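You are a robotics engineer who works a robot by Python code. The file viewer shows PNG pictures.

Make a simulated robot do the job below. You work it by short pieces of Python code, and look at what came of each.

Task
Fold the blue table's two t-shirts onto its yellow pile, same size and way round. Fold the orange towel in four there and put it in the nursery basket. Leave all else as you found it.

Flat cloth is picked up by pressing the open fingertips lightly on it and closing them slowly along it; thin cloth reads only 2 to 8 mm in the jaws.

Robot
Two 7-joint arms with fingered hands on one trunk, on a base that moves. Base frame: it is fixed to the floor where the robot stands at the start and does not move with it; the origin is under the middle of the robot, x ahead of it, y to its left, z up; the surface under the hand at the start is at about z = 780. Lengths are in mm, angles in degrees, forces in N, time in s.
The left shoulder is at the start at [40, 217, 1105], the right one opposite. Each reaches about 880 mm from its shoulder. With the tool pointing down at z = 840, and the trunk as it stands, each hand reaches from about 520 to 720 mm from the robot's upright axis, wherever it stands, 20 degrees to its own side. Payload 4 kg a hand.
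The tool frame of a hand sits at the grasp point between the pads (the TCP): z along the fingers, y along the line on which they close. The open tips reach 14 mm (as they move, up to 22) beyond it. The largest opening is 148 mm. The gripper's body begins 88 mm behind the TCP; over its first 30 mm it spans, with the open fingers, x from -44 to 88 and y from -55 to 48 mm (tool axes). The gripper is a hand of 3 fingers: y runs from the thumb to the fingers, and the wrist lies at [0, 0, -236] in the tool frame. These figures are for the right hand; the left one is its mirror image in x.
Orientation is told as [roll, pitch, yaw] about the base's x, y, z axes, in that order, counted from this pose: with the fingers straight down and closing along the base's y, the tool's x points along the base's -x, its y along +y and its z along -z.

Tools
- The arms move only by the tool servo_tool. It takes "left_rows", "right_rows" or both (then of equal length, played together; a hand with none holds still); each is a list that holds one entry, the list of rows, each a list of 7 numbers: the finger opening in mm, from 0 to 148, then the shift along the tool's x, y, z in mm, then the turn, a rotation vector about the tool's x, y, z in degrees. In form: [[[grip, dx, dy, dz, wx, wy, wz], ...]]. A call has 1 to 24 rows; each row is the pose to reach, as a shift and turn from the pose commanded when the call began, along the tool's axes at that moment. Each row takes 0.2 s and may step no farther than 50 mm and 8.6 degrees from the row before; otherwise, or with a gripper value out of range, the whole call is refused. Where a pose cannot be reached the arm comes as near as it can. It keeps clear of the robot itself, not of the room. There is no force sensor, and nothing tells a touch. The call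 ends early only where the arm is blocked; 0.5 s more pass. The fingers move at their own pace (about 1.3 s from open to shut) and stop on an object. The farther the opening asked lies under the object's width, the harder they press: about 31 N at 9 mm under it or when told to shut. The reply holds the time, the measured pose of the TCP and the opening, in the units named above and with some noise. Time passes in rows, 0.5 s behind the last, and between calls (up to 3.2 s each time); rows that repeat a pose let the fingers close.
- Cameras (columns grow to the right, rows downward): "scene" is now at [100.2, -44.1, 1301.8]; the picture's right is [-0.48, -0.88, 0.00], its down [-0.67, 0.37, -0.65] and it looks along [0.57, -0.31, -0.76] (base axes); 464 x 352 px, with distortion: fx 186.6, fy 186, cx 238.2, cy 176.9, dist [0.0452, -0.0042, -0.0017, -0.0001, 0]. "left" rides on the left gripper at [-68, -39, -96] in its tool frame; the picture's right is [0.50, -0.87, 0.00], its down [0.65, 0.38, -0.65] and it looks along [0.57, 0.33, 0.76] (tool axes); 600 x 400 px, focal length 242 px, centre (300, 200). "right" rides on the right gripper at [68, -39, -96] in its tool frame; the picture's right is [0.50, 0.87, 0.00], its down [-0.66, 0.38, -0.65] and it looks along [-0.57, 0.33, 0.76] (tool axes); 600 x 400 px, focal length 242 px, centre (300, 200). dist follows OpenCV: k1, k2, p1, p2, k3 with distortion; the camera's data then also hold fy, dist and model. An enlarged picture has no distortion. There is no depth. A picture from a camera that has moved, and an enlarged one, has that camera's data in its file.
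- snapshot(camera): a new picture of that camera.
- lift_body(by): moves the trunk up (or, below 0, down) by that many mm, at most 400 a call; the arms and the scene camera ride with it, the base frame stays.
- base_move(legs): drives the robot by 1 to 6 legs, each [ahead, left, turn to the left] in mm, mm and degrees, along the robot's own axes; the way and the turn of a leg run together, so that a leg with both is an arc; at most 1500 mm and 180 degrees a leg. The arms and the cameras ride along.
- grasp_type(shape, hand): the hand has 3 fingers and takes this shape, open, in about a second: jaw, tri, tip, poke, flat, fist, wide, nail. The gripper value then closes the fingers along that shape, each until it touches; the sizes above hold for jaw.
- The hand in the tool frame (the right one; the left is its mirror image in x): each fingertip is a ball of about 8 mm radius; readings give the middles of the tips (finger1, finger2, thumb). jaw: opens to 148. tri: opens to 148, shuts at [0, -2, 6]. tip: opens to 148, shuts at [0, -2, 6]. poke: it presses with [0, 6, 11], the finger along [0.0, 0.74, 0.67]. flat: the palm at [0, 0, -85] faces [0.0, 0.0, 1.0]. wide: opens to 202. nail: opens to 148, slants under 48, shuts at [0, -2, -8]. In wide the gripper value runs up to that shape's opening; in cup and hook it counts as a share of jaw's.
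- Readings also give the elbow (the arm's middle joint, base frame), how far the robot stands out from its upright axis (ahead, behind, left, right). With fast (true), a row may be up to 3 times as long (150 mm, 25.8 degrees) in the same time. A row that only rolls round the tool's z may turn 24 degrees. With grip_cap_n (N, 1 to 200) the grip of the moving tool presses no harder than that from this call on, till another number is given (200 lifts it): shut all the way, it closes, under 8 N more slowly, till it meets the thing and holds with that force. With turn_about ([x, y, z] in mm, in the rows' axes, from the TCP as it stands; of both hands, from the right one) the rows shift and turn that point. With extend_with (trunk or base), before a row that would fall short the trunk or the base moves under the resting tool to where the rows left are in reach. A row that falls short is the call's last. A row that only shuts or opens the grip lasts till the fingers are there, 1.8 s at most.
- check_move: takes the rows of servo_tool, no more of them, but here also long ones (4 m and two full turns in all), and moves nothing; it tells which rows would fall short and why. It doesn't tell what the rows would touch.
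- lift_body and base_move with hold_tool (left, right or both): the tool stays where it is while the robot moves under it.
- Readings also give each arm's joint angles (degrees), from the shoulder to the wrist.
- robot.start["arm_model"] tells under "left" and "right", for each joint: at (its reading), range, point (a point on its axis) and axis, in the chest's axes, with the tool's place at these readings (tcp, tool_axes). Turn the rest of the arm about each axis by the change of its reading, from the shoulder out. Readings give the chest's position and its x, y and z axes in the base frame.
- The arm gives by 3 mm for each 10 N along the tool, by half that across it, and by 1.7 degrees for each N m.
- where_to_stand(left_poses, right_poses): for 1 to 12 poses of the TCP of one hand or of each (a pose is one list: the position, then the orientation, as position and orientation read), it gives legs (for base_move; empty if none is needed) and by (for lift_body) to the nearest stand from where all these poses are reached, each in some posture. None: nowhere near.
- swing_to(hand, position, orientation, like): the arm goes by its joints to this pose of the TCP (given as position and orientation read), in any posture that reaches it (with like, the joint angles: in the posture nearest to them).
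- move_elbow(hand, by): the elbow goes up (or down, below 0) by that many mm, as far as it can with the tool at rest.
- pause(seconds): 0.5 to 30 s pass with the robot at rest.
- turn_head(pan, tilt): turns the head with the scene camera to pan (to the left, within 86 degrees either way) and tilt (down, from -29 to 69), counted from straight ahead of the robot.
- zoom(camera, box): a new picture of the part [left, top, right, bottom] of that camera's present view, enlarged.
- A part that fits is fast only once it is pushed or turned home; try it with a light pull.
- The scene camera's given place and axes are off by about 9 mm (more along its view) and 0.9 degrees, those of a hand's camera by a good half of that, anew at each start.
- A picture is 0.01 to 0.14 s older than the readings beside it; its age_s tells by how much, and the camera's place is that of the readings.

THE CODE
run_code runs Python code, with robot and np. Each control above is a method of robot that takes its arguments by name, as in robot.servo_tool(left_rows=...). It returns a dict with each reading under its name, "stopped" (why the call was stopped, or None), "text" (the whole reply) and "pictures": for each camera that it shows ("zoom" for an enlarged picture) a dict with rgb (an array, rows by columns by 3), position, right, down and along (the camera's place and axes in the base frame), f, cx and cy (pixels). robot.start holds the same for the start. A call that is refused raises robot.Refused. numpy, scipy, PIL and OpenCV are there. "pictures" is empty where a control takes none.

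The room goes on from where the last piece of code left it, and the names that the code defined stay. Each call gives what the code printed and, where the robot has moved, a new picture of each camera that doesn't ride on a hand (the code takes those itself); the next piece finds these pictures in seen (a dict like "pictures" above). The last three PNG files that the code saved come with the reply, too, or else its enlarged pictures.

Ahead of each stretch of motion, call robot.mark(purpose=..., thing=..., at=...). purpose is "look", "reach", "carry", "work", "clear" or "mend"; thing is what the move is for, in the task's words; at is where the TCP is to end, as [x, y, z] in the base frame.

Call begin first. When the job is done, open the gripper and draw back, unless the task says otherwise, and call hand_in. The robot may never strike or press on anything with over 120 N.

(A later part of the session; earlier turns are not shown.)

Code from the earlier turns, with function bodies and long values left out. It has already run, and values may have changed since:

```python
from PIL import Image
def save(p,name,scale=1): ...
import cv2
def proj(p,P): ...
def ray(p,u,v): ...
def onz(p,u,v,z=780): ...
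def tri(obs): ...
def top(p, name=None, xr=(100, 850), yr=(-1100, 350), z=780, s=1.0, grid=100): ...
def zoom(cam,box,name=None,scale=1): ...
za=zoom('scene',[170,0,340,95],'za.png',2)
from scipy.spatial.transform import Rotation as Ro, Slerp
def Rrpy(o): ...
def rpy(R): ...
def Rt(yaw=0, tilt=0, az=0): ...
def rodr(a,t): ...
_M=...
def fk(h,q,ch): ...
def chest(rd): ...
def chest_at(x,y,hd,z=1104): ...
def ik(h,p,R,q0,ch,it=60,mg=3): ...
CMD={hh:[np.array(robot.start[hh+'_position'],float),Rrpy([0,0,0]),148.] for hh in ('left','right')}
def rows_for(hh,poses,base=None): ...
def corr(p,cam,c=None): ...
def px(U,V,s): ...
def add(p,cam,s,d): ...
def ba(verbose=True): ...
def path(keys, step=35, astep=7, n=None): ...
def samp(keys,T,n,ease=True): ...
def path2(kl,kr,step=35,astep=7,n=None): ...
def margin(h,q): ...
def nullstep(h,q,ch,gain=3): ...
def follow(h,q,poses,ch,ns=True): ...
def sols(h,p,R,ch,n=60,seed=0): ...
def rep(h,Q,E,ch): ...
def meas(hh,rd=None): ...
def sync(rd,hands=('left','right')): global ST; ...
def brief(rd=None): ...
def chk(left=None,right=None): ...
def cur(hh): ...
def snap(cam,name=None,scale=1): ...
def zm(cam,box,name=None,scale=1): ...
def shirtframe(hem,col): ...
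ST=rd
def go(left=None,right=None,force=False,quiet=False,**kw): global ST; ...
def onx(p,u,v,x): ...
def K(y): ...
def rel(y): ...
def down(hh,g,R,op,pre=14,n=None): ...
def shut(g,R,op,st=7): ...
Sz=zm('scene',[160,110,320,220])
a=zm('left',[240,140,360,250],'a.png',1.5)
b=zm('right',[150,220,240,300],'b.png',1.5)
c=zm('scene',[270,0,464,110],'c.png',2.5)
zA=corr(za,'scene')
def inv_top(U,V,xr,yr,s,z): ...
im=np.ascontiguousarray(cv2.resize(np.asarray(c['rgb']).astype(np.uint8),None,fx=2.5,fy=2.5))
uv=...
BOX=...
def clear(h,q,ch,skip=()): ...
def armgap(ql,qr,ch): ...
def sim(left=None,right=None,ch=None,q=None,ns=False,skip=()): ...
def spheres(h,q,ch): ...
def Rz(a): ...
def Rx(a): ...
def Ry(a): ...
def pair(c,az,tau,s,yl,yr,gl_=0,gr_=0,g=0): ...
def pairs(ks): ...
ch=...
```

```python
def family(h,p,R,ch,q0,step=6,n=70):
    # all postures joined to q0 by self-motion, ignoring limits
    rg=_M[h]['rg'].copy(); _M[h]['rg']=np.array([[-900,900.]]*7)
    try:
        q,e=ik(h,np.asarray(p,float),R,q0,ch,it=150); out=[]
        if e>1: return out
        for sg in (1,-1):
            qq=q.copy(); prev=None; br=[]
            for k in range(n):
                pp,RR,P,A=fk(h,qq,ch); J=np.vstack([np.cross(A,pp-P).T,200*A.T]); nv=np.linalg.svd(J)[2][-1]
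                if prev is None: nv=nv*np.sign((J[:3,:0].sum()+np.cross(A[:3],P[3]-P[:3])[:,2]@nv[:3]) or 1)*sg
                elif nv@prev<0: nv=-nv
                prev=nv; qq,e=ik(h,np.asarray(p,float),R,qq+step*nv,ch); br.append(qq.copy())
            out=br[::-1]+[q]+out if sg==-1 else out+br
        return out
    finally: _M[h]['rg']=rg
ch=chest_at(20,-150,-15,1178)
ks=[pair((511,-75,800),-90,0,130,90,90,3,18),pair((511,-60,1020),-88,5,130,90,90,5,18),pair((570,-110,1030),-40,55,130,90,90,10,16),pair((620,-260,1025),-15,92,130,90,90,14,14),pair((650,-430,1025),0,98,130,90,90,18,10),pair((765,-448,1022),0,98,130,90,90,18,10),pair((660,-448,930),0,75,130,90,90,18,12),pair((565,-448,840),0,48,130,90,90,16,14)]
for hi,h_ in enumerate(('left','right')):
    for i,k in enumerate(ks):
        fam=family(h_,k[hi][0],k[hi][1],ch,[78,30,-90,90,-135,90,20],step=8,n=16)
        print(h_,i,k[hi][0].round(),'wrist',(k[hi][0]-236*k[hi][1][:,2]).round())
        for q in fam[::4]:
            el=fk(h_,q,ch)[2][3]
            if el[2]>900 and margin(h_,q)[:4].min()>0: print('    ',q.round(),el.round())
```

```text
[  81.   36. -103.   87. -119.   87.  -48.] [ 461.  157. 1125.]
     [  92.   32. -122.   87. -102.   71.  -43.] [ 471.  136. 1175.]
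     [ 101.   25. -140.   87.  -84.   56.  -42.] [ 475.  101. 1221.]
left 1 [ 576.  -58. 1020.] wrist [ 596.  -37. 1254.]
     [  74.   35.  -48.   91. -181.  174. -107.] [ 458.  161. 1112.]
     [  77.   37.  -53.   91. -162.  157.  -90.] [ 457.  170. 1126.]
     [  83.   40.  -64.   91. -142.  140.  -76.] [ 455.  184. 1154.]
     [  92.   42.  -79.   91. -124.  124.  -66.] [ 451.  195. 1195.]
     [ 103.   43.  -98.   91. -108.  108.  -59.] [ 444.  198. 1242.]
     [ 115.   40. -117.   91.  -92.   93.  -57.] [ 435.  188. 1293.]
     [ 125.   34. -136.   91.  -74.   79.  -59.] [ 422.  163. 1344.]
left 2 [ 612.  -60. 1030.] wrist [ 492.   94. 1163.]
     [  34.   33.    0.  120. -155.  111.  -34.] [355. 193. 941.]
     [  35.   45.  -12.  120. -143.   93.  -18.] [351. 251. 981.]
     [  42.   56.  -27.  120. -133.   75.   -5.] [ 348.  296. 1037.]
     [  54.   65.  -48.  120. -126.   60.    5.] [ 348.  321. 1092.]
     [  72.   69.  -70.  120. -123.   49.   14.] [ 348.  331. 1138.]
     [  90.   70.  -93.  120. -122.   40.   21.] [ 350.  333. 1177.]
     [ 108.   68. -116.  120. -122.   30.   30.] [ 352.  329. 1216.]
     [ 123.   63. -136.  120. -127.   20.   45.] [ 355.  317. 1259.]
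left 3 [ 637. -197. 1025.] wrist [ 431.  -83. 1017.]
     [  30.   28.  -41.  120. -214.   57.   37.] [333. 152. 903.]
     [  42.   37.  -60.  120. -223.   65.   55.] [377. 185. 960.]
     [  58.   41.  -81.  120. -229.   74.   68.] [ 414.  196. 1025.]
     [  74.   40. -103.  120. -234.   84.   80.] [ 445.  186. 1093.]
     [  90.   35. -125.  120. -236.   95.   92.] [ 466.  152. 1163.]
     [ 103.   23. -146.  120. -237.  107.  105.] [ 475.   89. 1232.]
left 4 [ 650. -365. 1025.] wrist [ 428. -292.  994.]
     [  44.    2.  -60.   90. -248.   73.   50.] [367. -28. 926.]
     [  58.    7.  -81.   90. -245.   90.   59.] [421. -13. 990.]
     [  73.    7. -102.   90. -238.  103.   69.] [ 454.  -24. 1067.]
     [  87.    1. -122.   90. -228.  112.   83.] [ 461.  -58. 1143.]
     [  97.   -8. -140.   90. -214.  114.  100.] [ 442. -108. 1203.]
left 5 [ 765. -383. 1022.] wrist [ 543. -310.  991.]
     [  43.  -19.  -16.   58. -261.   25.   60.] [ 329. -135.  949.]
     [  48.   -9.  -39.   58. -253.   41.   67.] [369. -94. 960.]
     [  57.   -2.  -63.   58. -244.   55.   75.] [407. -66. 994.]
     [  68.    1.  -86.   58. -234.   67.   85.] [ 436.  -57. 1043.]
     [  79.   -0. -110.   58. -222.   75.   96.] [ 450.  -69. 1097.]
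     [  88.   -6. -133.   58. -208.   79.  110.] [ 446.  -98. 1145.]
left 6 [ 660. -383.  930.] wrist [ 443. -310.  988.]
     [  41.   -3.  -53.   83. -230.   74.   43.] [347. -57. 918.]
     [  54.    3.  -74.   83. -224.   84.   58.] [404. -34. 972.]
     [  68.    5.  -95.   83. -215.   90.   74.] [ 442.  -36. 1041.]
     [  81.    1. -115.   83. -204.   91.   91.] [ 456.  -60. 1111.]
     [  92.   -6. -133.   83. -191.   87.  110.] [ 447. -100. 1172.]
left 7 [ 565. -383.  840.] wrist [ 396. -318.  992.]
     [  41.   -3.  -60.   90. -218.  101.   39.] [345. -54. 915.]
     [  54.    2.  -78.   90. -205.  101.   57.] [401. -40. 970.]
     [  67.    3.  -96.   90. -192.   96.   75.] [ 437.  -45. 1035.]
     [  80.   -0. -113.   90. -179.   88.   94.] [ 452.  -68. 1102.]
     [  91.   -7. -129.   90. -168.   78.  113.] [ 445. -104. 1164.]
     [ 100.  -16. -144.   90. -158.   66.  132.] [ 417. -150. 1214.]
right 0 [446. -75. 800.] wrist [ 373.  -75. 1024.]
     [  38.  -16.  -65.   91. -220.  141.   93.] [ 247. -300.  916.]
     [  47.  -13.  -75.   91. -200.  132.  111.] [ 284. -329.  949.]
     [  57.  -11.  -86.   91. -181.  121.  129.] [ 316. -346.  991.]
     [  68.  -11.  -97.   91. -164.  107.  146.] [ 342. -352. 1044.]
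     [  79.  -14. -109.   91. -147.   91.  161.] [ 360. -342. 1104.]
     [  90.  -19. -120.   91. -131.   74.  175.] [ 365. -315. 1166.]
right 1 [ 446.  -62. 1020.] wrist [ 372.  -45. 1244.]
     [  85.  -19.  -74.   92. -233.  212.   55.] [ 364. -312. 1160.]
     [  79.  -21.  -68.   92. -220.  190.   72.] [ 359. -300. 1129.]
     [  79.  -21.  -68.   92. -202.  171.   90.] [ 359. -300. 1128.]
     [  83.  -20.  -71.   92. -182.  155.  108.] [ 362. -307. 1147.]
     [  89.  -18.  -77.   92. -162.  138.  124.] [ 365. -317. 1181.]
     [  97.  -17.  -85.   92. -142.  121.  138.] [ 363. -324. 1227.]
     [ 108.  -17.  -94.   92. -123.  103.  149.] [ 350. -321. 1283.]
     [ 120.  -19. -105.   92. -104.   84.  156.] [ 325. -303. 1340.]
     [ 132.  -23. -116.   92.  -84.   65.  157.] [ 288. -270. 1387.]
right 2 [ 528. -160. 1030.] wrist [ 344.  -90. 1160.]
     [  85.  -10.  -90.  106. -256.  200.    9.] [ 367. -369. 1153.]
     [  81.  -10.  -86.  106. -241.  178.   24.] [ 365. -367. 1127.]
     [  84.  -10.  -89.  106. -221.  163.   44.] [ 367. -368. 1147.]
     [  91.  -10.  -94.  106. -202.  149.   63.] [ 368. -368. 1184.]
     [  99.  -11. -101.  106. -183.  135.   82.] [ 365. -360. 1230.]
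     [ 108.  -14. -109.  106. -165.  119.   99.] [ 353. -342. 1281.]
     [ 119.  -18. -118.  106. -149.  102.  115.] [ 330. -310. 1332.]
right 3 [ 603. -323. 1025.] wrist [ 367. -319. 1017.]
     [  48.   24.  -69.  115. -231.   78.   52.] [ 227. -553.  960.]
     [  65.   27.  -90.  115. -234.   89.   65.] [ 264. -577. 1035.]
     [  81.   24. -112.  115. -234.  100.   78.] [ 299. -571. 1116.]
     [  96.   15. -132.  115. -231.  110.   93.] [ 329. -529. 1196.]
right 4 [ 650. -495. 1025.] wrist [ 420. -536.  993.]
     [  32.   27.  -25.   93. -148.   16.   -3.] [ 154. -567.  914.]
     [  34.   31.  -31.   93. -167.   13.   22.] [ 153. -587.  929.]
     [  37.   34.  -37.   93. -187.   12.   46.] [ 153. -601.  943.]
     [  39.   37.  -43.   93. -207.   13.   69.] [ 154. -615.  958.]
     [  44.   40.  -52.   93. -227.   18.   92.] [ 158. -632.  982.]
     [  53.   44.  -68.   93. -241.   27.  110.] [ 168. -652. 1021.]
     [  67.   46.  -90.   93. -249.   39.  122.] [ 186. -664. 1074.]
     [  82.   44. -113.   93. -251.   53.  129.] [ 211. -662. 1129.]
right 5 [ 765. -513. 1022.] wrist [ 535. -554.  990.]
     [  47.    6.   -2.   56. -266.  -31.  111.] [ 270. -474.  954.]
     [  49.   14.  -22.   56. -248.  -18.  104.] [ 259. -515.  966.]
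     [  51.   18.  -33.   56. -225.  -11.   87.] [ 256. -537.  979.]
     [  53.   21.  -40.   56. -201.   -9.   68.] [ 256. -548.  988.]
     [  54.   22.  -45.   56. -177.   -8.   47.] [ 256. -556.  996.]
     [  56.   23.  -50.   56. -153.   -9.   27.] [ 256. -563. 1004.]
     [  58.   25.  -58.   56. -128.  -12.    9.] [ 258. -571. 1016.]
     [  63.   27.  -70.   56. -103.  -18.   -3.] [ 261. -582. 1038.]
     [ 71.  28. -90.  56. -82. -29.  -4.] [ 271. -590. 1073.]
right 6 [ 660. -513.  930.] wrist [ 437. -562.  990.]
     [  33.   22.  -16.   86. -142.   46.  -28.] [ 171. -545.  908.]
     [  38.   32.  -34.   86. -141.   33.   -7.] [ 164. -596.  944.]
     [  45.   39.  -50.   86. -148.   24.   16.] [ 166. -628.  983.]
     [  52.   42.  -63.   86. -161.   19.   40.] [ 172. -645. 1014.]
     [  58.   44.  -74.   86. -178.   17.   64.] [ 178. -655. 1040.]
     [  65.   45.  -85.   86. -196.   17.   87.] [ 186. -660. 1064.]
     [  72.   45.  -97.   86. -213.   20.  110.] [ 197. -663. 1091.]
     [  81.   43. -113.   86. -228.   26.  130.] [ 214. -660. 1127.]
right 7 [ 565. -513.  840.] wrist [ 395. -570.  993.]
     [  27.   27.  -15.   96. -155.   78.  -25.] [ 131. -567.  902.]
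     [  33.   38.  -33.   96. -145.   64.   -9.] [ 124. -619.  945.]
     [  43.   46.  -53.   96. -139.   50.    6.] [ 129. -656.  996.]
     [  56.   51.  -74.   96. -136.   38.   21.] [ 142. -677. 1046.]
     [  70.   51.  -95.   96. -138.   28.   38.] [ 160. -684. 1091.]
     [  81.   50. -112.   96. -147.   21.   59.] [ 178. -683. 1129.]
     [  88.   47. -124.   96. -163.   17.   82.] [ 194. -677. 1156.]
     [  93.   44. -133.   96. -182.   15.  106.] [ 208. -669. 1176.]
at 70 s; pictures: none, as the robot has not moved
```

```python
def qneg(h,p,R,ch,sw=-85):
    best=None
    for j7 in (-120,-40,40,120):
        for j5 in (30,100):
            q,e=ik(h,np.asarray(p,float),R,[72,30,sw,95,j5,-95,j7],ch,it=120)
            if e<1 and q[5]<0:
                sc=abs(q[2]-sw)-margin(h,q).min()*.3
                if best is None or sc<best[0]: best=(sc,q)
    return None if best is None else best[1]
def carry_keys(yl,yr,c0=(511,-75,800),s=130,zt=1022,ze=840):
    return [pair(c0,-90,0,s,yl,yr,3,18),pair((c0[0],c0[1]+15,zt),-88,5,s,yl,yr,5,18),pair((570,-110,zt+8),-40,55,s,yl,yr,10,16),pair((620,-260,zt),-15,90,s,yl,yr,14,12),pair((650,-430,zt),0,96,s,yl,yr,20,6),pair((765,-448,zt),0,98,s,yl,yr,20,6),pair((660,-448,(zt+ze)/2),0,75,s,yl,yr,20,8),pair((565,-448,ze),0,48,s,yl,yr,18,10)]
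for stand in [(20,-150,-15,1178),(20,-120,-10,1178),(10,-150,-25,1178)]:
  ch=chest_at(*stand); print('STAND',stand)
  for yl,yr in [(150,30),(150,90),(120,60)]:
    kl,kr=pairs(carry_keys(yl,yr)); pl,pr=path2(kl,kr)
    qq={h:qneg(h,k[0][0],k[0][1],ch) for h,k in (('left',kl),('right',kr))}
    if any(v is None for v in qq.values()): print(yl,yr,'none',qq); continue
    print('carry',yl,yr,len(pl),qq['left'].round(),qq['right'].round()); print({k:v.round() for k,v in sim(pl,pr,ch,qq).items()})
  for yaw in (60,120,180):
    ps=path([([515,-277,860],Rt(yaw,10),40),([515,-277,797],Rt(yaw,10),40),([512,-200,930],Rt(yaw,5),0),([508,-60,970],Rt(yaw,20,-90),0),([503,60,890],Rt(yaw,45,-90),0),([500,110,825],Rt(yaw,55,-90),0)])
    q={'left':qneg('left',ps[0][0],ps[0][1],ch),'right':qneg('right',[340,-490,930.],Rt(0),ch)}
    print('hem yaw',yaw,q['left'].round()); sim(left=ps,ch=ch,q=q)
```

```text
STAND (20, -150, -15, 1178)
carry 150 30 42 [  72.   37.  -88.   87.  109.  -99. -114.] [  62.  -11.  -91.   91.   83. -115.   93.]
  left err 0 minmargin [72. 15. 59. 17. 23. 48. 60.] elbow z 885..1218 y -74..332 maxdq 17 clear (26, 'shelf', 5) row 25 / 42
  right err 0 minmargin [71.  3.  3. 27. 41.  9. 66.] elbow z 1031..1224 y -650..-303 maxdq 17 clear (27, 'shelf', 5) row 24 / 42
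  gap (37, 5, 5) row 12
{'left': array([ 31.,  -8., -46.,  91.,  14., -95., -37.]), 'right': array([  99.,   39., -144.,   98.,   -4.,  -23.,   15.])}
carry 150 90 42 [  72.   37.  -88.   87.  109.  -99. -114.] [  56.  -11.  -84.   91.   80. -123.   31.]
  left err 0 minmargin [72. 15. 59. 17. 23. 48. 60.] elbow z 885..1218 y -74..332 maxdq 17 clear (26, 'shelf', 5) row 25 / 42
  right err 0 minmargin [ 71.   3.   3.  27.  39.   7. 122.] elbow z 1000..1221 y -650..-304 maxdq 18 clear (15, 'shelf', 7) row 30 / 42
  gap (37, 5, 5) row 12
{'left': array([ 31.,  -8., -46.,  91.,  14., -95., -37.]), 'right': array([  99.,   39., -144.,   98.,   -4.,  -23.,  -45.])}
carry 120 60 42 [  71.   37.  -86.   87.  109. -101. -143.] [  67.  -11.  -96.   91.   84. -108.   64.]
  left err 0 minmargin [74. 13. 61. 17. 23. 46. 30.] elbow z 882..1213 y -79..331 maxdq 16 clear (26, 'shelf', 5) row 25 / 42
  right err 0 minmargin [ 70.   3.   3.  27.  42.  18. 100.] elbow z 1058..1239 y -650..-303 maxdq 15 clear (27, 'shelf', 5) row 24 / 42
  gap (37, 5, 5) row 12
{'left': array([ 30., -10., -44.,  91.,  13., -94., -69.]), 'right': array([  99.,   39., -144.,   98.,   -4.,  -23.,  -15.])}
hem yaw 60 [  70.   11.  -83.   90.   99. -114.  -80.]
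  left err 0 minmargin [67. 33. 64. 27. 27. 44.  5.] elbow z 949..1132 y 1..374 maxdq 28 clear (37, 'shelf', 0) row 5 / 19
  gap (150, 0, 4) row 1
hem yaw 120 [  74.   11.  -88.   90.   99. -109.  -21.]
  left err 0 minmargin [85. 34. 59. 27.  5. 49. 30.] elbow z 1054..1149 y 1..379 maxdq 18 clear (38, 'shelf', 0) row 5 / 19
  gap (150, 0, 4) row 1
hem yaw 180 [  73.   11.  -86.   90.   99. -111.   39.]
  left err 0 minmargin [86. 34. 61. 27.  6. 48. 91.] elbow z 1049..1144 y 1..379 maxdq 18 clear (37, 'shelf', 0) row 5 / 19
  gap (150, 0, 4) row 0
STAND (20, -120, -10, 1178)
carry 150 30 42 [  73.   25.  -88.   79.  110. -100. -115.] [  64.   -2.  -91.  100.   84. -115.   98.]
  left err 0 minmargin [73.  3. 59. 21. 24. 48. 58.] elbow z 901..1220 y -85..335 maxdq 15 clear (26, 'shelf', 5) row 25 / 42
  right err 0 minmargin [70. 12.  3. 21. 39.  6. 63.] elbow z 1038..1237 y -642..-302 maxdq 19 clear (27, 'shelf', 5) row 24 / 42
  gap (37, 5, 5) row 12
{'left': array([ 30., -20., -43.,  79.,   5., -86., -46.]), 'right': array([  99.,   49., -144.,   99.,   -6.,  -20.,   11.])}
carry 150 90 42 [  73.   25.  -88.   79.  110. -100. -115.] [  57.   -2.  -84.  100.   83. -124.   37.]
  left err 0 minmargin [73.  3. 59. 21. 24. 48. 58.] elbow z 901..1220 y -85..335 maxdq 15 clear (26, 'shelf', 5) row 25 / 42
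  right err 0 minmargin [ 70.  12.   3.  21.  37.   5. 119.] elbow z 1005..1216 y -642..-301 maxdq 19 clear (15, 'shelf', 7) row 30 / 42
  gap (37, 5, 5) row 12
{'left': array([ 30., -20., -43.,  79.,   5., -86., -46.]), 'right': array([  99.,   49., -144.,   99.,   -6.,  -20.,  -49.])}
carry 120 60 42 [  72.   25.  -86.   79.  109. -102. -145.] [  68.   -2.  -95.  100.   85. -110.   68.]
  left err 0 minmargin [74.  3. 61. 21. 24. 47. 29.] elbow z 901..1215 y -84..332 maxdq 15 clear (26, 'shelf', 5) row 25 / 42
  right err 0 minmargin [68. 12.  3. 21. 41. 14. 95.] elbow z 1059..1251 y -642..-301 maxdq 17 clear (27, 'shelf', 5) row 24 / 42
  gap (37, 5, 5) row 12
{'left': array([ 31., -20., -43.,  79.,   6., -86., -75.]), 'right': array([  99.,   50., -144.,   99.,   -6.,  -20.,  -19.])}
hem yaw 60 [  71.   -0.  -83.   78.   97. -113.  -86.]
  left err 0 minmargin [78. 22. 64. 31. 31. 43.  6.] elbow z 945..1129 y -3..382 maxdq 15 clear (37, 'shelf', 0) row 5 / 19
  gap (150, 0, 4) row 1
hem yaw 120 [  73.    0.  -87.   78.   98. -108.  -27.]
  left err 0 minmargin [86. 23. 59. 31. 21. 48. 48.] elbow z 1024..1145 y -2..391 maxdq 15 clear (38, 'shelf', 0) row 5 / 19
  gap (150, 0, 4) row 1
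hem yaw 180 [  72.   -0.  -86.   78.   98. -110.   33.]
  left err 0 minmargin [ 87.  22.  61.  31.  22.  47. 110.] elbow z 1016..1140 y -2..389 maxdq 14 clear (37, 'shelf', 0) row 5 / 19
  gap (150, 0, 4) row 1
STAND (10, -150, -25, 1178)
150 30 none {'left': array([  70.2948407 ,   50.59527324,  -86.93310776,   94.47083999,
        108.48136535,  -96.09406145, -111.55638483]), 'right': None}
150 90 none {'left': array([  70.2948407 ,   50.59527324,  -86.93310776,   94.47083999,
        108.48136535,  -96.09406145, -111.55638483]), 'right': None}
120 60 none {'left': array([  68.69465797,   50.51482464,  -84.46410932,   94.4579729 ,
        108.34225141,  -97.80577403, -141.08196002]), 'right': None}
hem yaw 60 [  70.   24.  -82.   98.  100. -114.  -75.]
  left err 61 minmargin [12. 13.  3. 21. 28. 45.  5.] elbow z 944..1185 y 2..382 maxdq 76 clear (37, 'shelf', 0) row 5 / 19
  gap (150, 0, 4) row 1
hem yaw 120 [  74.   24.  -88.   98.  100. -109.  -15.]
  left err 25 minmargin [69. 46. 12. 21.  3. 50. 22.] elbow z 1059..1184 y 1..371 maxdq 45 clear (38, 'shelf', 0) row 5 / 19
  gap (150, 0, 4) row 1
hem yaw 180 [  72.   24.  -86.   98.  100. -111.   45.]
  left err 24 minmargin [66. 46.  9. 21.  3. 48. 82.] elbow z 1054..1186 y 1..372 maxdq 45 clear (37, 'shelf', 0) row 5 / 19
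  gap (150, 0, 4) row 1
at 70 s; pictures: none, as the robot has not moved
```

```python
ch=chest(ST); tgt=np.array([432,12,880.]); q1=qneg('left',tgt,Rt(120),ch); q0=np.array(ST['left_joint angles']); print(q0,q1.round())
for t in np.linspace(0,1,7):
    q=q0+(q1-q0)*t; p,R,P,A=fk('left',q,ch); print(p.round(),R[:,2].round(2),clear('left',q,ch))
robot.mark(purpose='mend',thing='red t-shirt',at=[555,-5,814])
try:
    rd=robot.swing_to(hand='left',position=tgt.tolist(),orientation=[0,0,120],like=q1.tolist()); ST=rd
    CMD['left']=[tgt.copy(),Rt(120),42.]; brief(); print(rd['text'][-400:])
except robot.Refused as e: print('refused',e)
```

```text
[  86.3   25.8  -87.4   69.  -128.5  108.7    8.4] [  81.   25.  -89.   96.  116. -108.  -45.]
[537. 102. 918.] [ 0. -0. -1.] (198, 'wall', 7)
[527. -59. 959.] [ 0.02 -0.61 -0.79] (181, 'shelf', 5)
[ 546. -154. 1068.] [ 0.17 -0.94 -0.3 ] (73, 'shelf', 6)
[ 616. -148. 1127.] [ 0.54 -0.84 -0.02] (70, 'shelf', 6)
[ 657.  -92. 1057.] [ 0.79 -0.55 -0.29] (121, 'shelf', 5)
[582. -39. 935.] [ 0.55 -0.27 -0.79] (178, 'table', 7)
[432.  12. 880.] [ 0. -0. -1.] (170, 'table', 4)
left [432.3  12.1 879.8] d [ 0.3  0.1 -0.2] ang 0.1 grip 43.0 q [82, 25, -90, 97, 116, -106, -45] elb [309.0, 266.0, 1132.0] tips [[-23.9, 13.9, 5.5], [24.5, 13.9, 5.1], [-0.5, -28.5, 6.5]]
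right [ 455.1 -255.2  905.1] d [ 0.1 -0.2  0.1] ang 0.2 grip 43.0 q [84, 35, -87, 95, -130, 110, 25] elb [285.0, -481.0, 1146.0] tips [[24.2, 14.9, 6.4], [-23.5, 13.8, 5.7], [-0.6, -29.0, 5.9]]
t 76.5 base [-71.7, -79.4, 0.1] chest z 1178.3 stopped None
.6, -29.0, 5.9]]
right_joint angles: [83.8, 34.9, -86.7, 94.9, -130.4, 109.5, 24.6]
right_elbow: [285.0, -481.0, 1146.0]
trunk travel left (down, up): [-350.0, 156.0]
robot x, y, heading: [-71.7, -79.4, 0.1]
stands out: [600.0, 280.0, 410.0, 470.0]
chest position: [-64.2, -80.3, 1178.3]
chest axes: [[1.0, 0.0001, -0.0051], [-0.0001, 1.0, 0.0004], [0.0051, -0.0004, 1.0]]
head pan, tilt: [0.0, 54.9]
at 76 s; pictures: scene
```

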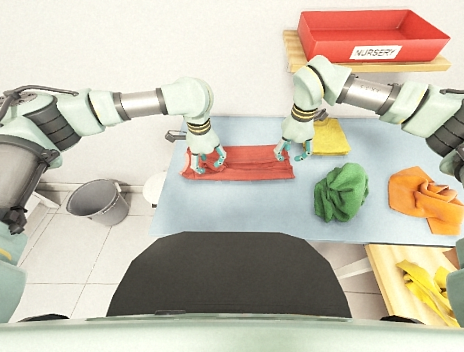

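```python
kl=[cur('left'),([436,12,835],Rt(120),14),([446,11,815],Rt(120),14),([500,4,813],Rt(120,3),14),([555,-4,812],Rt(120,8),14),([568,-8,830],Rt(120,10),14),([560,-20,875],Rt(120,10),14)]
pl=path(kl,step=17)
pr=path([cur('right'),([335,-320,935],Rt(60),36)],n=len(pl))
print(len(pl)); go(pl,pr)
L1=snap('left','l.png',1.5); Sz=zm('scene',[160,110,320,220]);top(Sz,'t.png',xr=(350,680),yr=(-350,200),z=795,s=2.4,grid=50);
```

```text
17
left [560.7 -20.7 874.8] d [ 0.7 -0.7 -0.2] ang 0.3 grip 14.3 q [79, 12, -83, 67, 102, -102, -64] elb [327.0, 186.0, 1116.0] tips [[-13.0, 7.6, 6.2], [13.5, 8.0, 6.1], [-0.4, -15.1, 6.6]]
right [ 334.8 -321.   934.6] d [-0.2 -1.  -0.4] ang 0.3 grip 36.5 q [80, 53, -79, 125, -133, 118, 61] elb [209.0, -572.0, 1145.0] tips [[22.7, 14.4, 5.1], [-23.9, 14.1, 5.3], [0.0, -26.1, 5.6]]
t 80.4 base [-71.7, -79.4, 0.1] chest z 1178.3 stopped None
at 80 s; pictures: scene, l.png, t.png
```

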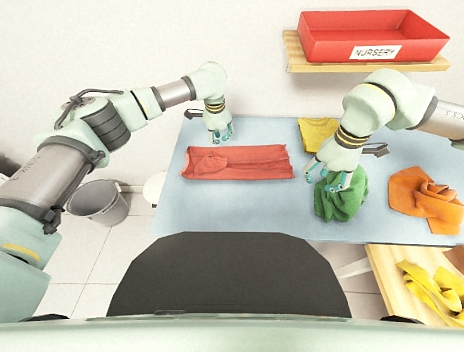

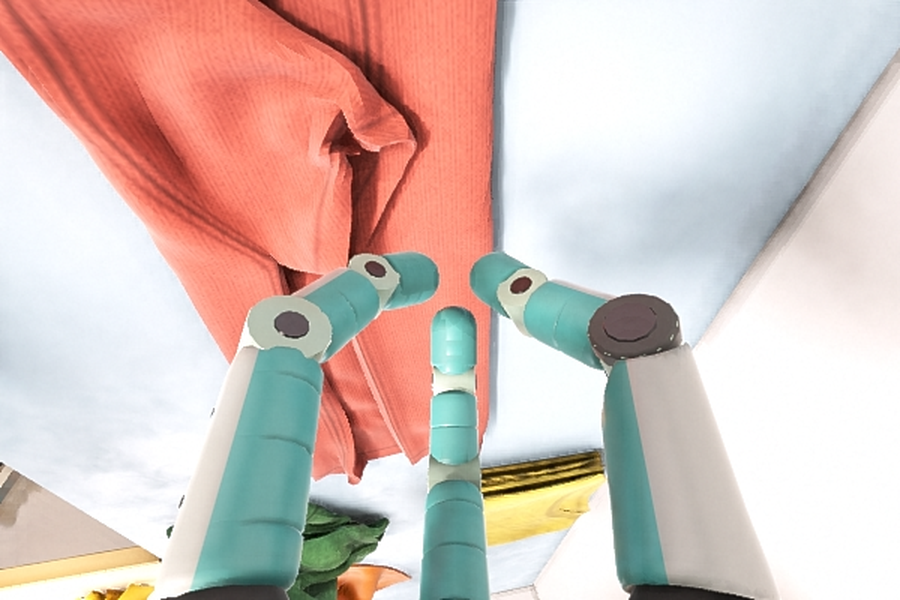

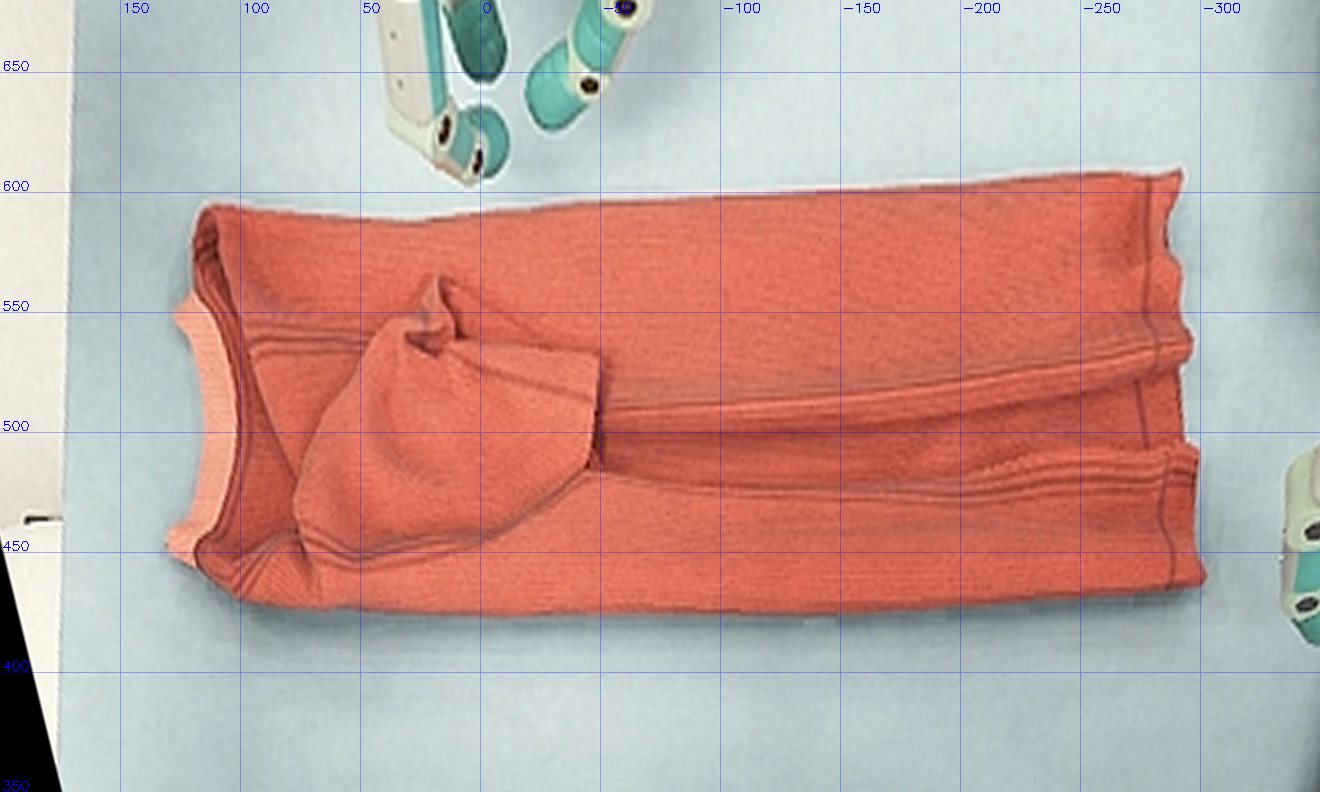

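```python
def base_to(x,y,hd,hold=None):
    x0,y0,h0=ST['robot x, y, heading']; t=hd-h0
    d=Rz(-(h0+t/2))@[x-x0,y-y0,0]; d=d/np.sinc(np.radians(t/2)/np.pi)
    kw=dict(hold_tool=hold) if hold else {}
    rd=robot.base_move(legs=[[float(d[0]),float(d[1]),float(t)]],**kw); sync(rd); 
    ex={k:v for k,v in rd.items() if k not in robot.start and 'allow a turn' not in k}
    if ex: print(ex)
    brief(); return rd
robot.mark(purpose='reach',thing='red t-shirt',at=[516,-277,797])
base_to(20,-140,-12,hold='left')
Rh=Rt(180,10)
pl=path([cur('left'),([535,-150,875],Rt(150,10),40),([516,-274,850],Rh,46)],step=35)
sim(left=pl); go(left=pl)
L1=snap('left','l.png',1.5); top(L1,'t.png',xr=(400,650),yr=(-350,-100),z=790,s=3,grid=50);
```

```text
{'stopped in leg 1': "the robot was blocked (the scanner: something stands in the base's way); the commanded pose is now the measured one"}
left [560.4 -19.9 874.9] d [0. 0. 0.] ang 0.0 grip 14.3 q [79, 40, -87, 104, 103, -103, -44] elb [406.0, 238.0, 1123.0] tips [[-13.0, 7.6, 6.2], [13.5, 8.0, 6.1], [-0.4, -15.1, 6.6]]
right [ 363.7 -432.6  934.9] d [0. 0. 0.] ang 0.0 grip 36.5 q [80, 53, -79, 125, -133, 118, 61] elb [198.0, -659.0, 1145.0] tips [[22.7, 14.4, 5.1], [-23.9, 14.1, 5.3], [0.0, -26.1, 5.6]]
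t 85.5 base [2.4, -126.7, -9.7] chest z 1178.3 stopped stopped in leg 1: the robot was blocked (the scanner: something stands in the base's way); the commanded pose is now the measured one
  left err 0 minmargin [ 87.  24.  51.  42.  59.  61. 133.] elbow z 1122..1133 y -1..224 maxdq 10 clear (42, 'shelf', 0) row 6 / 10
  gap (95, 0, 4) row 9
left [ 516.4 -274.4  849.8] d [ 0.4 -0.4 -0.2] ang 0.3 grip 44.9 q [83, 2, -97, 80, 104, -98, 30] elb [435.0, 1.0, 1128.0] tips [[-26.7, 14.5, 5.7], [27.0, 15.7, 6.0], [-0.7, -30.3, 6.7]]
right [ 363.7 -433.   934.8] d [ 0.  -0.4 -0.1] ang 0.0 grip 36.5 q [81, 53, -79, 125, -133, 118, 61] elb [199.0, -659.0, 1145.0] tips [[22.7, 14.4, 5.1], [-23.9, 14.1, 5.3], [0.0, -26.1, 5.6]]
t 88.0 base [2.4, -126.7, -9.7] chest z 1178.3 stopped None
at 88 s; pictures: scene, l.png, t.png
```

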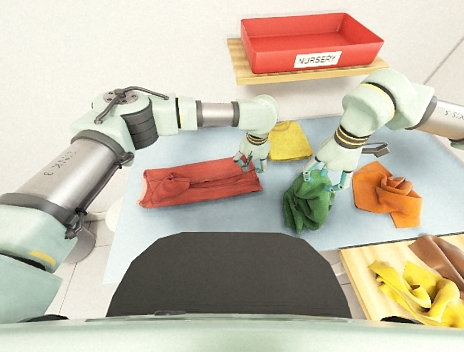

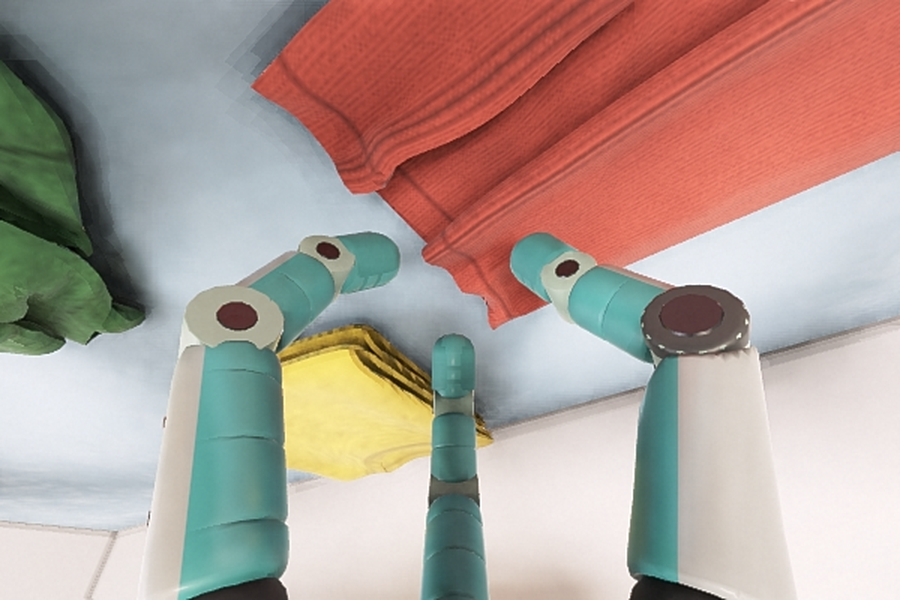

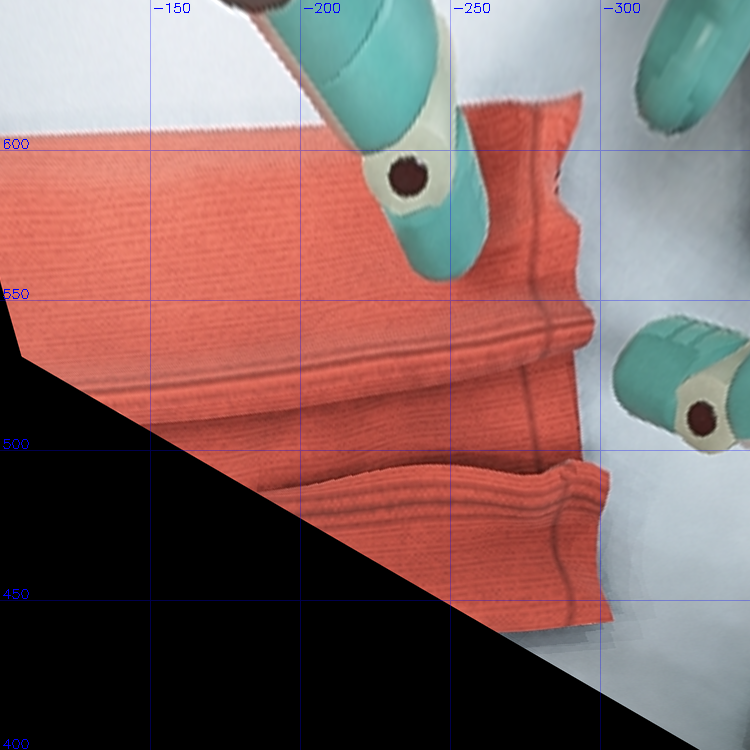

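```python
BOX['table']=([215,-1070,740],[810,180,780])
g=np.array([511,-280,796.]); Rh=Rt(120,5)
ps=path([cur('left'),(g+[0,0,14],Rh,46)],astep=8,n=9)+[(g+[0,0,dz],Rh,46) for dz in (6,1.5,0)]+shut(g,Rh,46)
fold=path([(g,Rh,0),(g+[0,8,25],Rh,0),([509,-200,895],Rt(120,8,-60),0),([506,-90,930],Rt(120,25,-90),0),([503,10,895],Rt(120,42,-90),0),([501,68,838],Rt(120,50,-90),0)],step=28)
q=sim(left=ps+fold); print(len(ps),len(fold))
go(left=ps)
robot.mark(purpose='work',thing='red t-shirt',at=[501,75,830])
go(left=fold)
L1=snap('left','l.png',1.5); Sz=zm('scene',[120,120,290,240],'s.png',2);top(Sz,'t.png',xr=(350,680),yr=(-350,200),z=800,s=2.4,grid=50);
```

```text
left err 0 minmargin [88. 22. 51. 35. 27. 62. 55.] elbow z 1049..1125 y -13..373 maxdq 10 clear (32, 'shelf', 0) row 22 / 38
  gap (95, 0, 4) row 0
20 18
left [ 510.9 -280.6  796.2] d [-0.1 -0.6  0.2] ang 0.1 grip 12.2 q [74, 0, -92, 71, 100, -99, -36] elb [421.0, -10.0, 1075.0] tips [[-4.2, -1.0, -0.5], [3.0, 4.9, 1.9], [-0.5, -7.1, 2.8]]
right [ 363.7 -433.4  934.7] d [ 0.  -0.8 -0.2] ang 0.1 grip 36.5 q [81, 53, -79, 125, -133, 118, 61] elb [198.0, -659.0, 1145.0] tips [[22.7, 14.4, 5.1], [-23.9, 14.1, 5.3], [0.0, -26.1, 5.6]]
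t 92.7 base [2.4, -126.7, -9.7] chest z 1178.3 stopped None
left [500.8  67.6 838.2] d [-0.2 -0.4  0.2] ang 0.2 grip 0.0 q [37, 65, -51, 94, 136, -69, -116] elb [255.0, 374.1, 1048.0] tips [[-5.3, 3.6, 6.0], [5.0, 3.4, 4.2], [-0.4, -5.9, 5.0]]
right [ 363.9 -431.8  935.1] d [0.2 0.8 0.2] ang 0.0 grip 36.5 q [81, 53, -79, 124, -133, 118, 61] elb [198.0, -659.0, 1145.0] tips [[22.7, 14.4, 5.1], [-23.9, 14.1, 5.3], [0.0, -26.1, 5.6]]
t 97.7 base [2.4, -126.7, -9.7] chest z 1178.2 stopped None
at 98 s; pictures: scene, l.png, s.png, t.png
```

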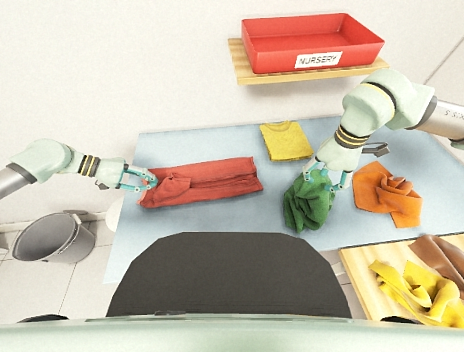

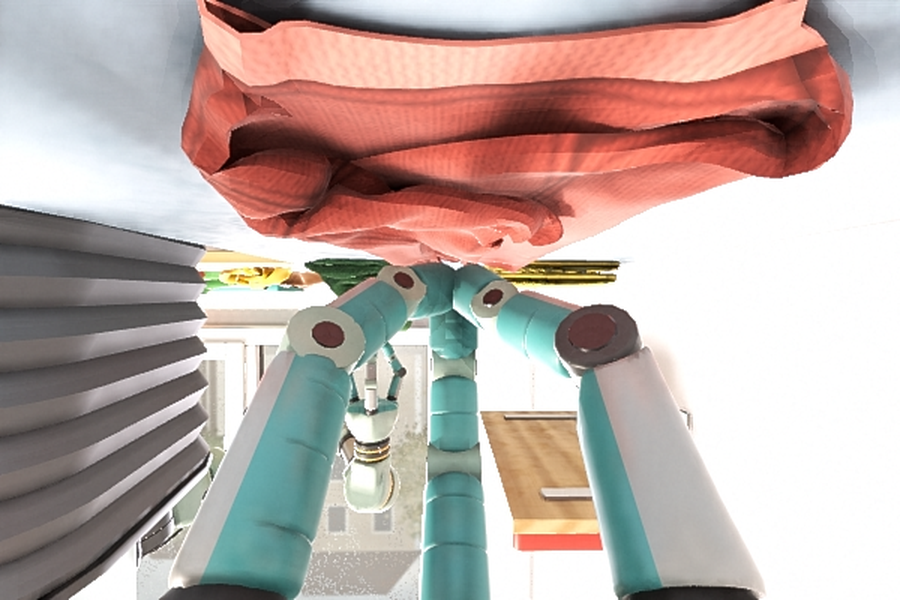

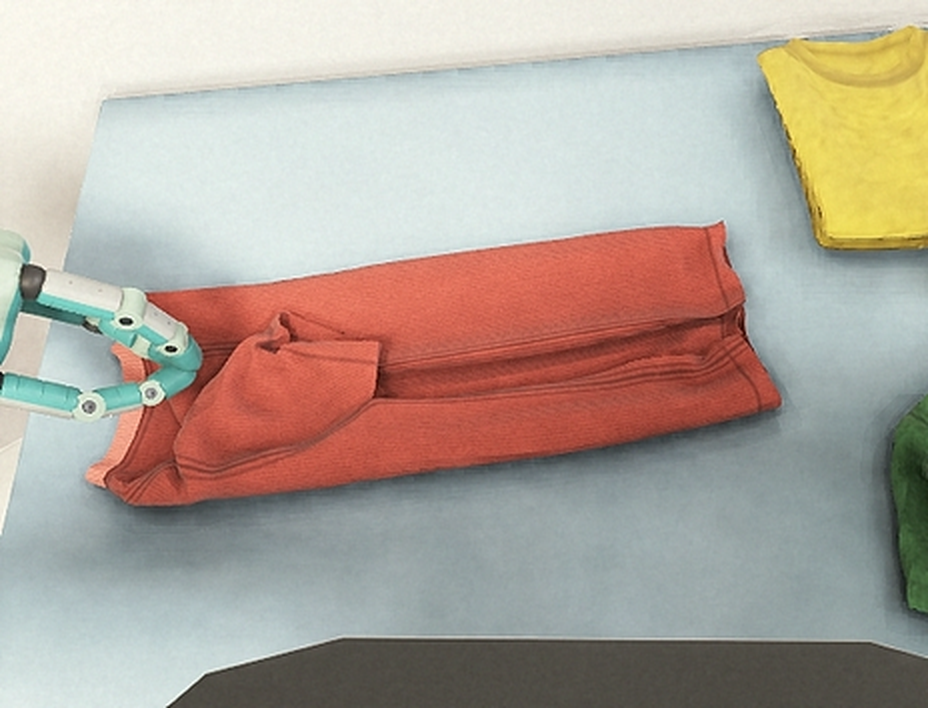

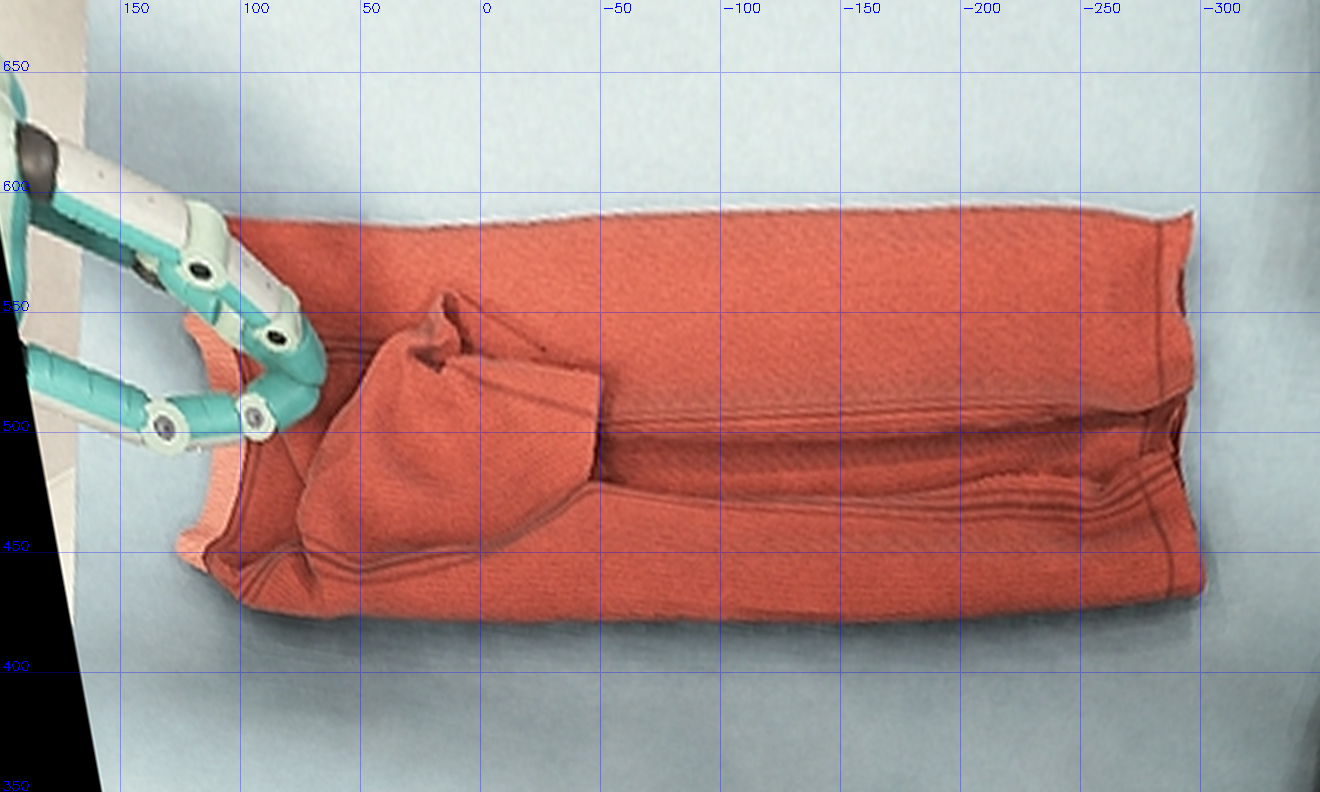

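```python
robot.mark(purpose='mend',thing='red t-shirt',at=[505,-276,793])
pl=path([cur('left'),([503,-40,880],Rt(120,30,-90),30),([505,-200,880],Rt(120,6,-90),56),([505,-274,850],Rt(120),56)],step=40,astep=7.5)
sim(left=pl); go(left=pl)
L1=snap('left','l.png',1.5); top(L1,'t.png',xr=(400,650),yr=(-350,-100),z=790,s=3,grid=50);
zm('scene',[235,145,285,200],'s.png',2);
```

```text
left err 0 minmargin [90. 23. 58. 36. 35. 59. 66.] elbow z 1051..1116 y -6..370 maxdq 18 clear (18, 'shelf', 0) row 8 / 10
  gap (112, 4, 5) row 9
left [ 505.4 -274.5  850.3] d [ 0.4 -0.5  0.3] ang 0.2 grip 55.6 q [79, 1, -90, 73, 112, -105, -35] elb [431.0, -3.0, 1109.0] tips [[-31.2, 18.4, 5.3], [31.4, 17.9, 6.0], [0.4, -36.0, 6.3]]
right [ 363.6 -433.3  934.7] d [-0.1 -0.7 -0.2] ang 0.1 grip 36.5 q [81, 53, -79, 125, -133, 118, 61] elb [198.0, -659.0, 1145.0] tips [[22.7, 14.4, 5.1], [-23.9, 14.1, 5.3], [0.0, -26.1, 5.6]]
t 101.0 base [2.4, -126.7, -9.7] chest z 1178.2 stopped None
at 101 s; pictures: scene, l.png, t.png, s.png
```

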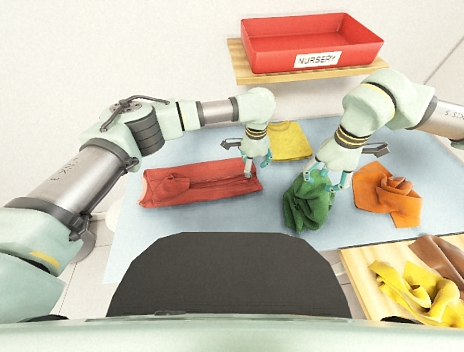

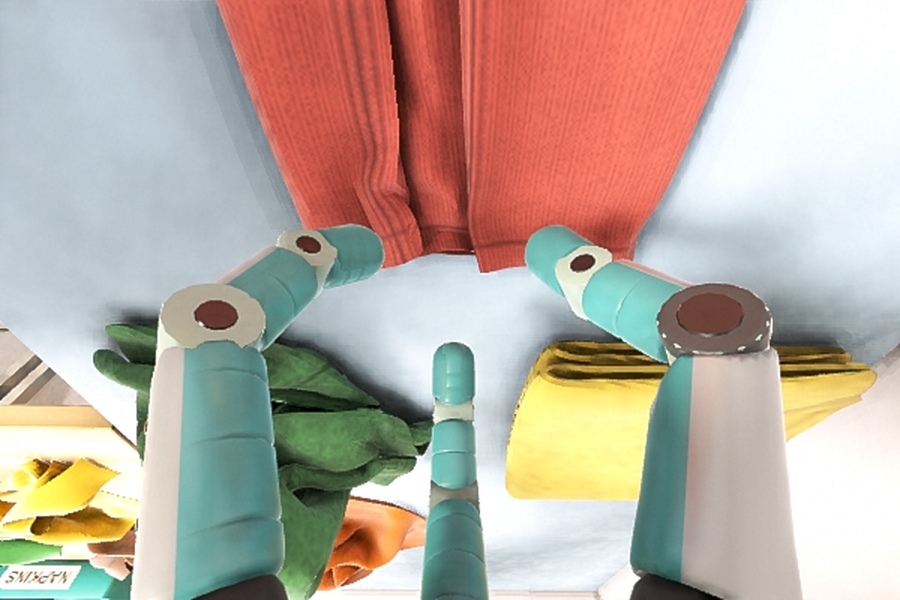

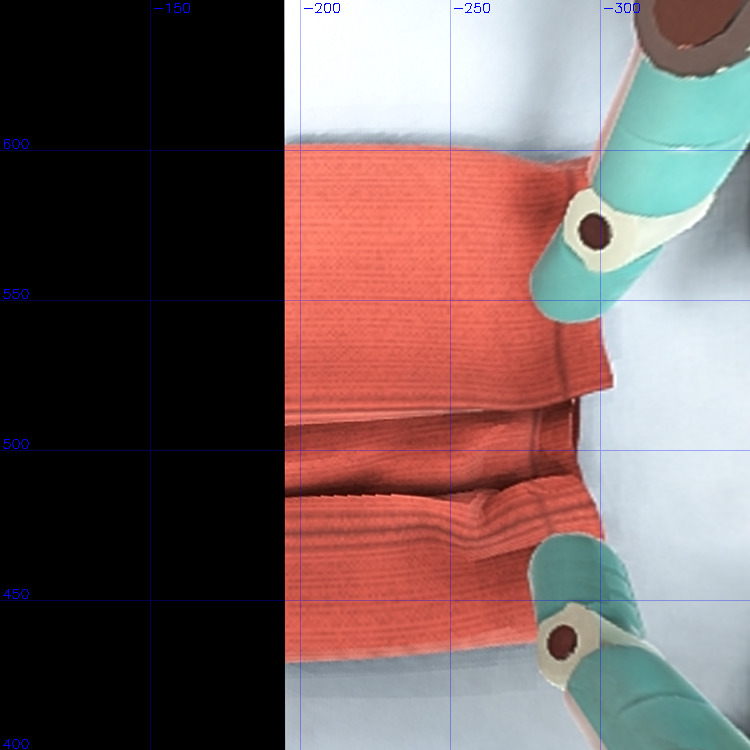

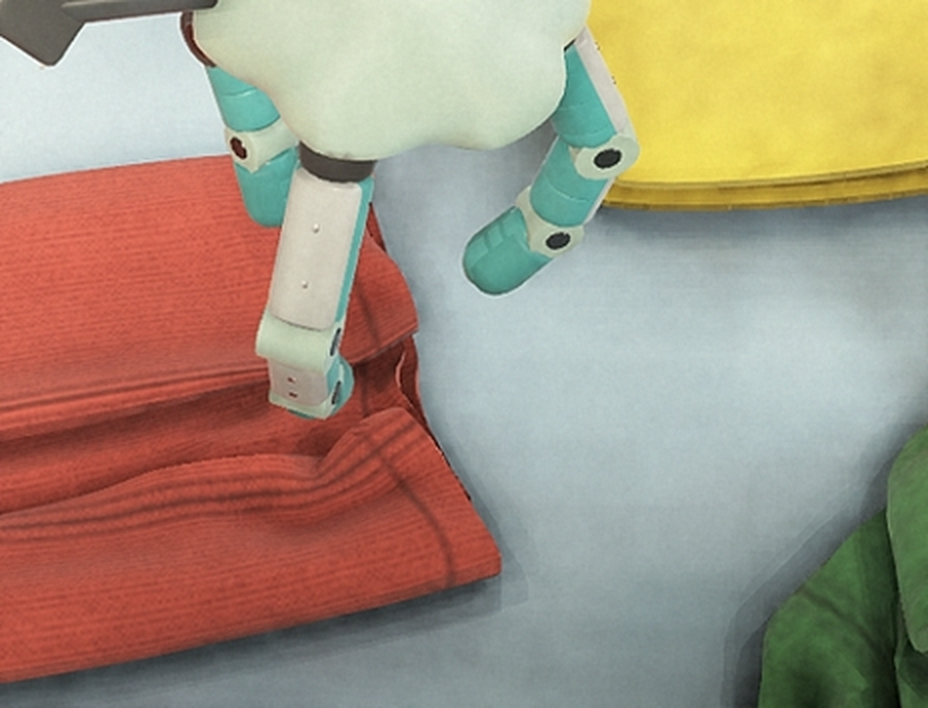

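```python
def tipr(h): 
    t=np.array(ST[h+'_fingertips']); return round(float(np.mean([np.linalg.norm(t[i]-t[j]) for i,j in ((0,1),(0,2),(1,2))])),1)
def shut(g,R,op,st=6,sink=0):
    gs=list(np.arange(op-st,2,-st))+[0,0]
    return [(np.array(g,float)-[0,0,sink*min(1,(i+1)/(len(gs)-2))],R,float(x)) for i,x in enumerate(gs)]
g=np.array([502,-273,794.]); Rh=Rt(120)
go(left=down('left',g,Rh,56,n=3))
go(left=shut(g,Rh,56,sink=2)); print(tipr('left'))
zm('left',[200,100,400,250],'l.png',1.5); zm('scene',[235,145,285,200],'s.png',2);
```

```text
left [ 502.3 -273.8  797.5] d [ 0.3 -0.8  3.5] ang 0.3 grip 56.5 q [73, 0, -90, 70, 105, -101, -39] elb [421.0, -6.0, 1074.0] tips [[-31.2, 18.4, 5.3], [31.4, 17.9, 6.0], [0.4, -36.0, 6.3]]
right [ 363.1 -433.2  935.1] d [-0.6 -0.6  0.2] ang 0.1 grip 36.5 q [81, 53, -79, 125, -133, 118, 61] elb [198.0, -659.0, 1145.0] tips [[22.7, 14.4, 5.1], [-23.9, 14.1, 5.3], [0.0, -26.1, 5.6]]
t 102.5 base [2.4, -126.7, -9.7] chest z 1178.3 stopped None
left [ 502.6 -273.2  794.6] d [ 0.6 -0.2  2.6] ang 0.4 grip 19.1 q [73, 1, -90, 70, 105, -101, -39] elb [421.0, -6.0, 1072.0] tips [[-7.3, 5.1, 1.2], [7.8, 4.5, 1.0], [0.2, -11.2, 2.3]]
right [ 363.6 -433.2  934.8] d [-0.1 -0.6 -0.1] ang 0.0 grip 36.5 q [81, 53, -79, 125, -133, 118, 61] elb [198.0, -659.0, 1145.0] tips [[22.7, 14.4, 5.1], [-23.9, 14.1, 5.3], [0.0, -26.1, 5.6]]
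t 106.4 base [2.4, -126.7, -9.7] chest z 1178.2 stopped None
16.9
at 106 s; pictures: scene, l.png, s.png
```

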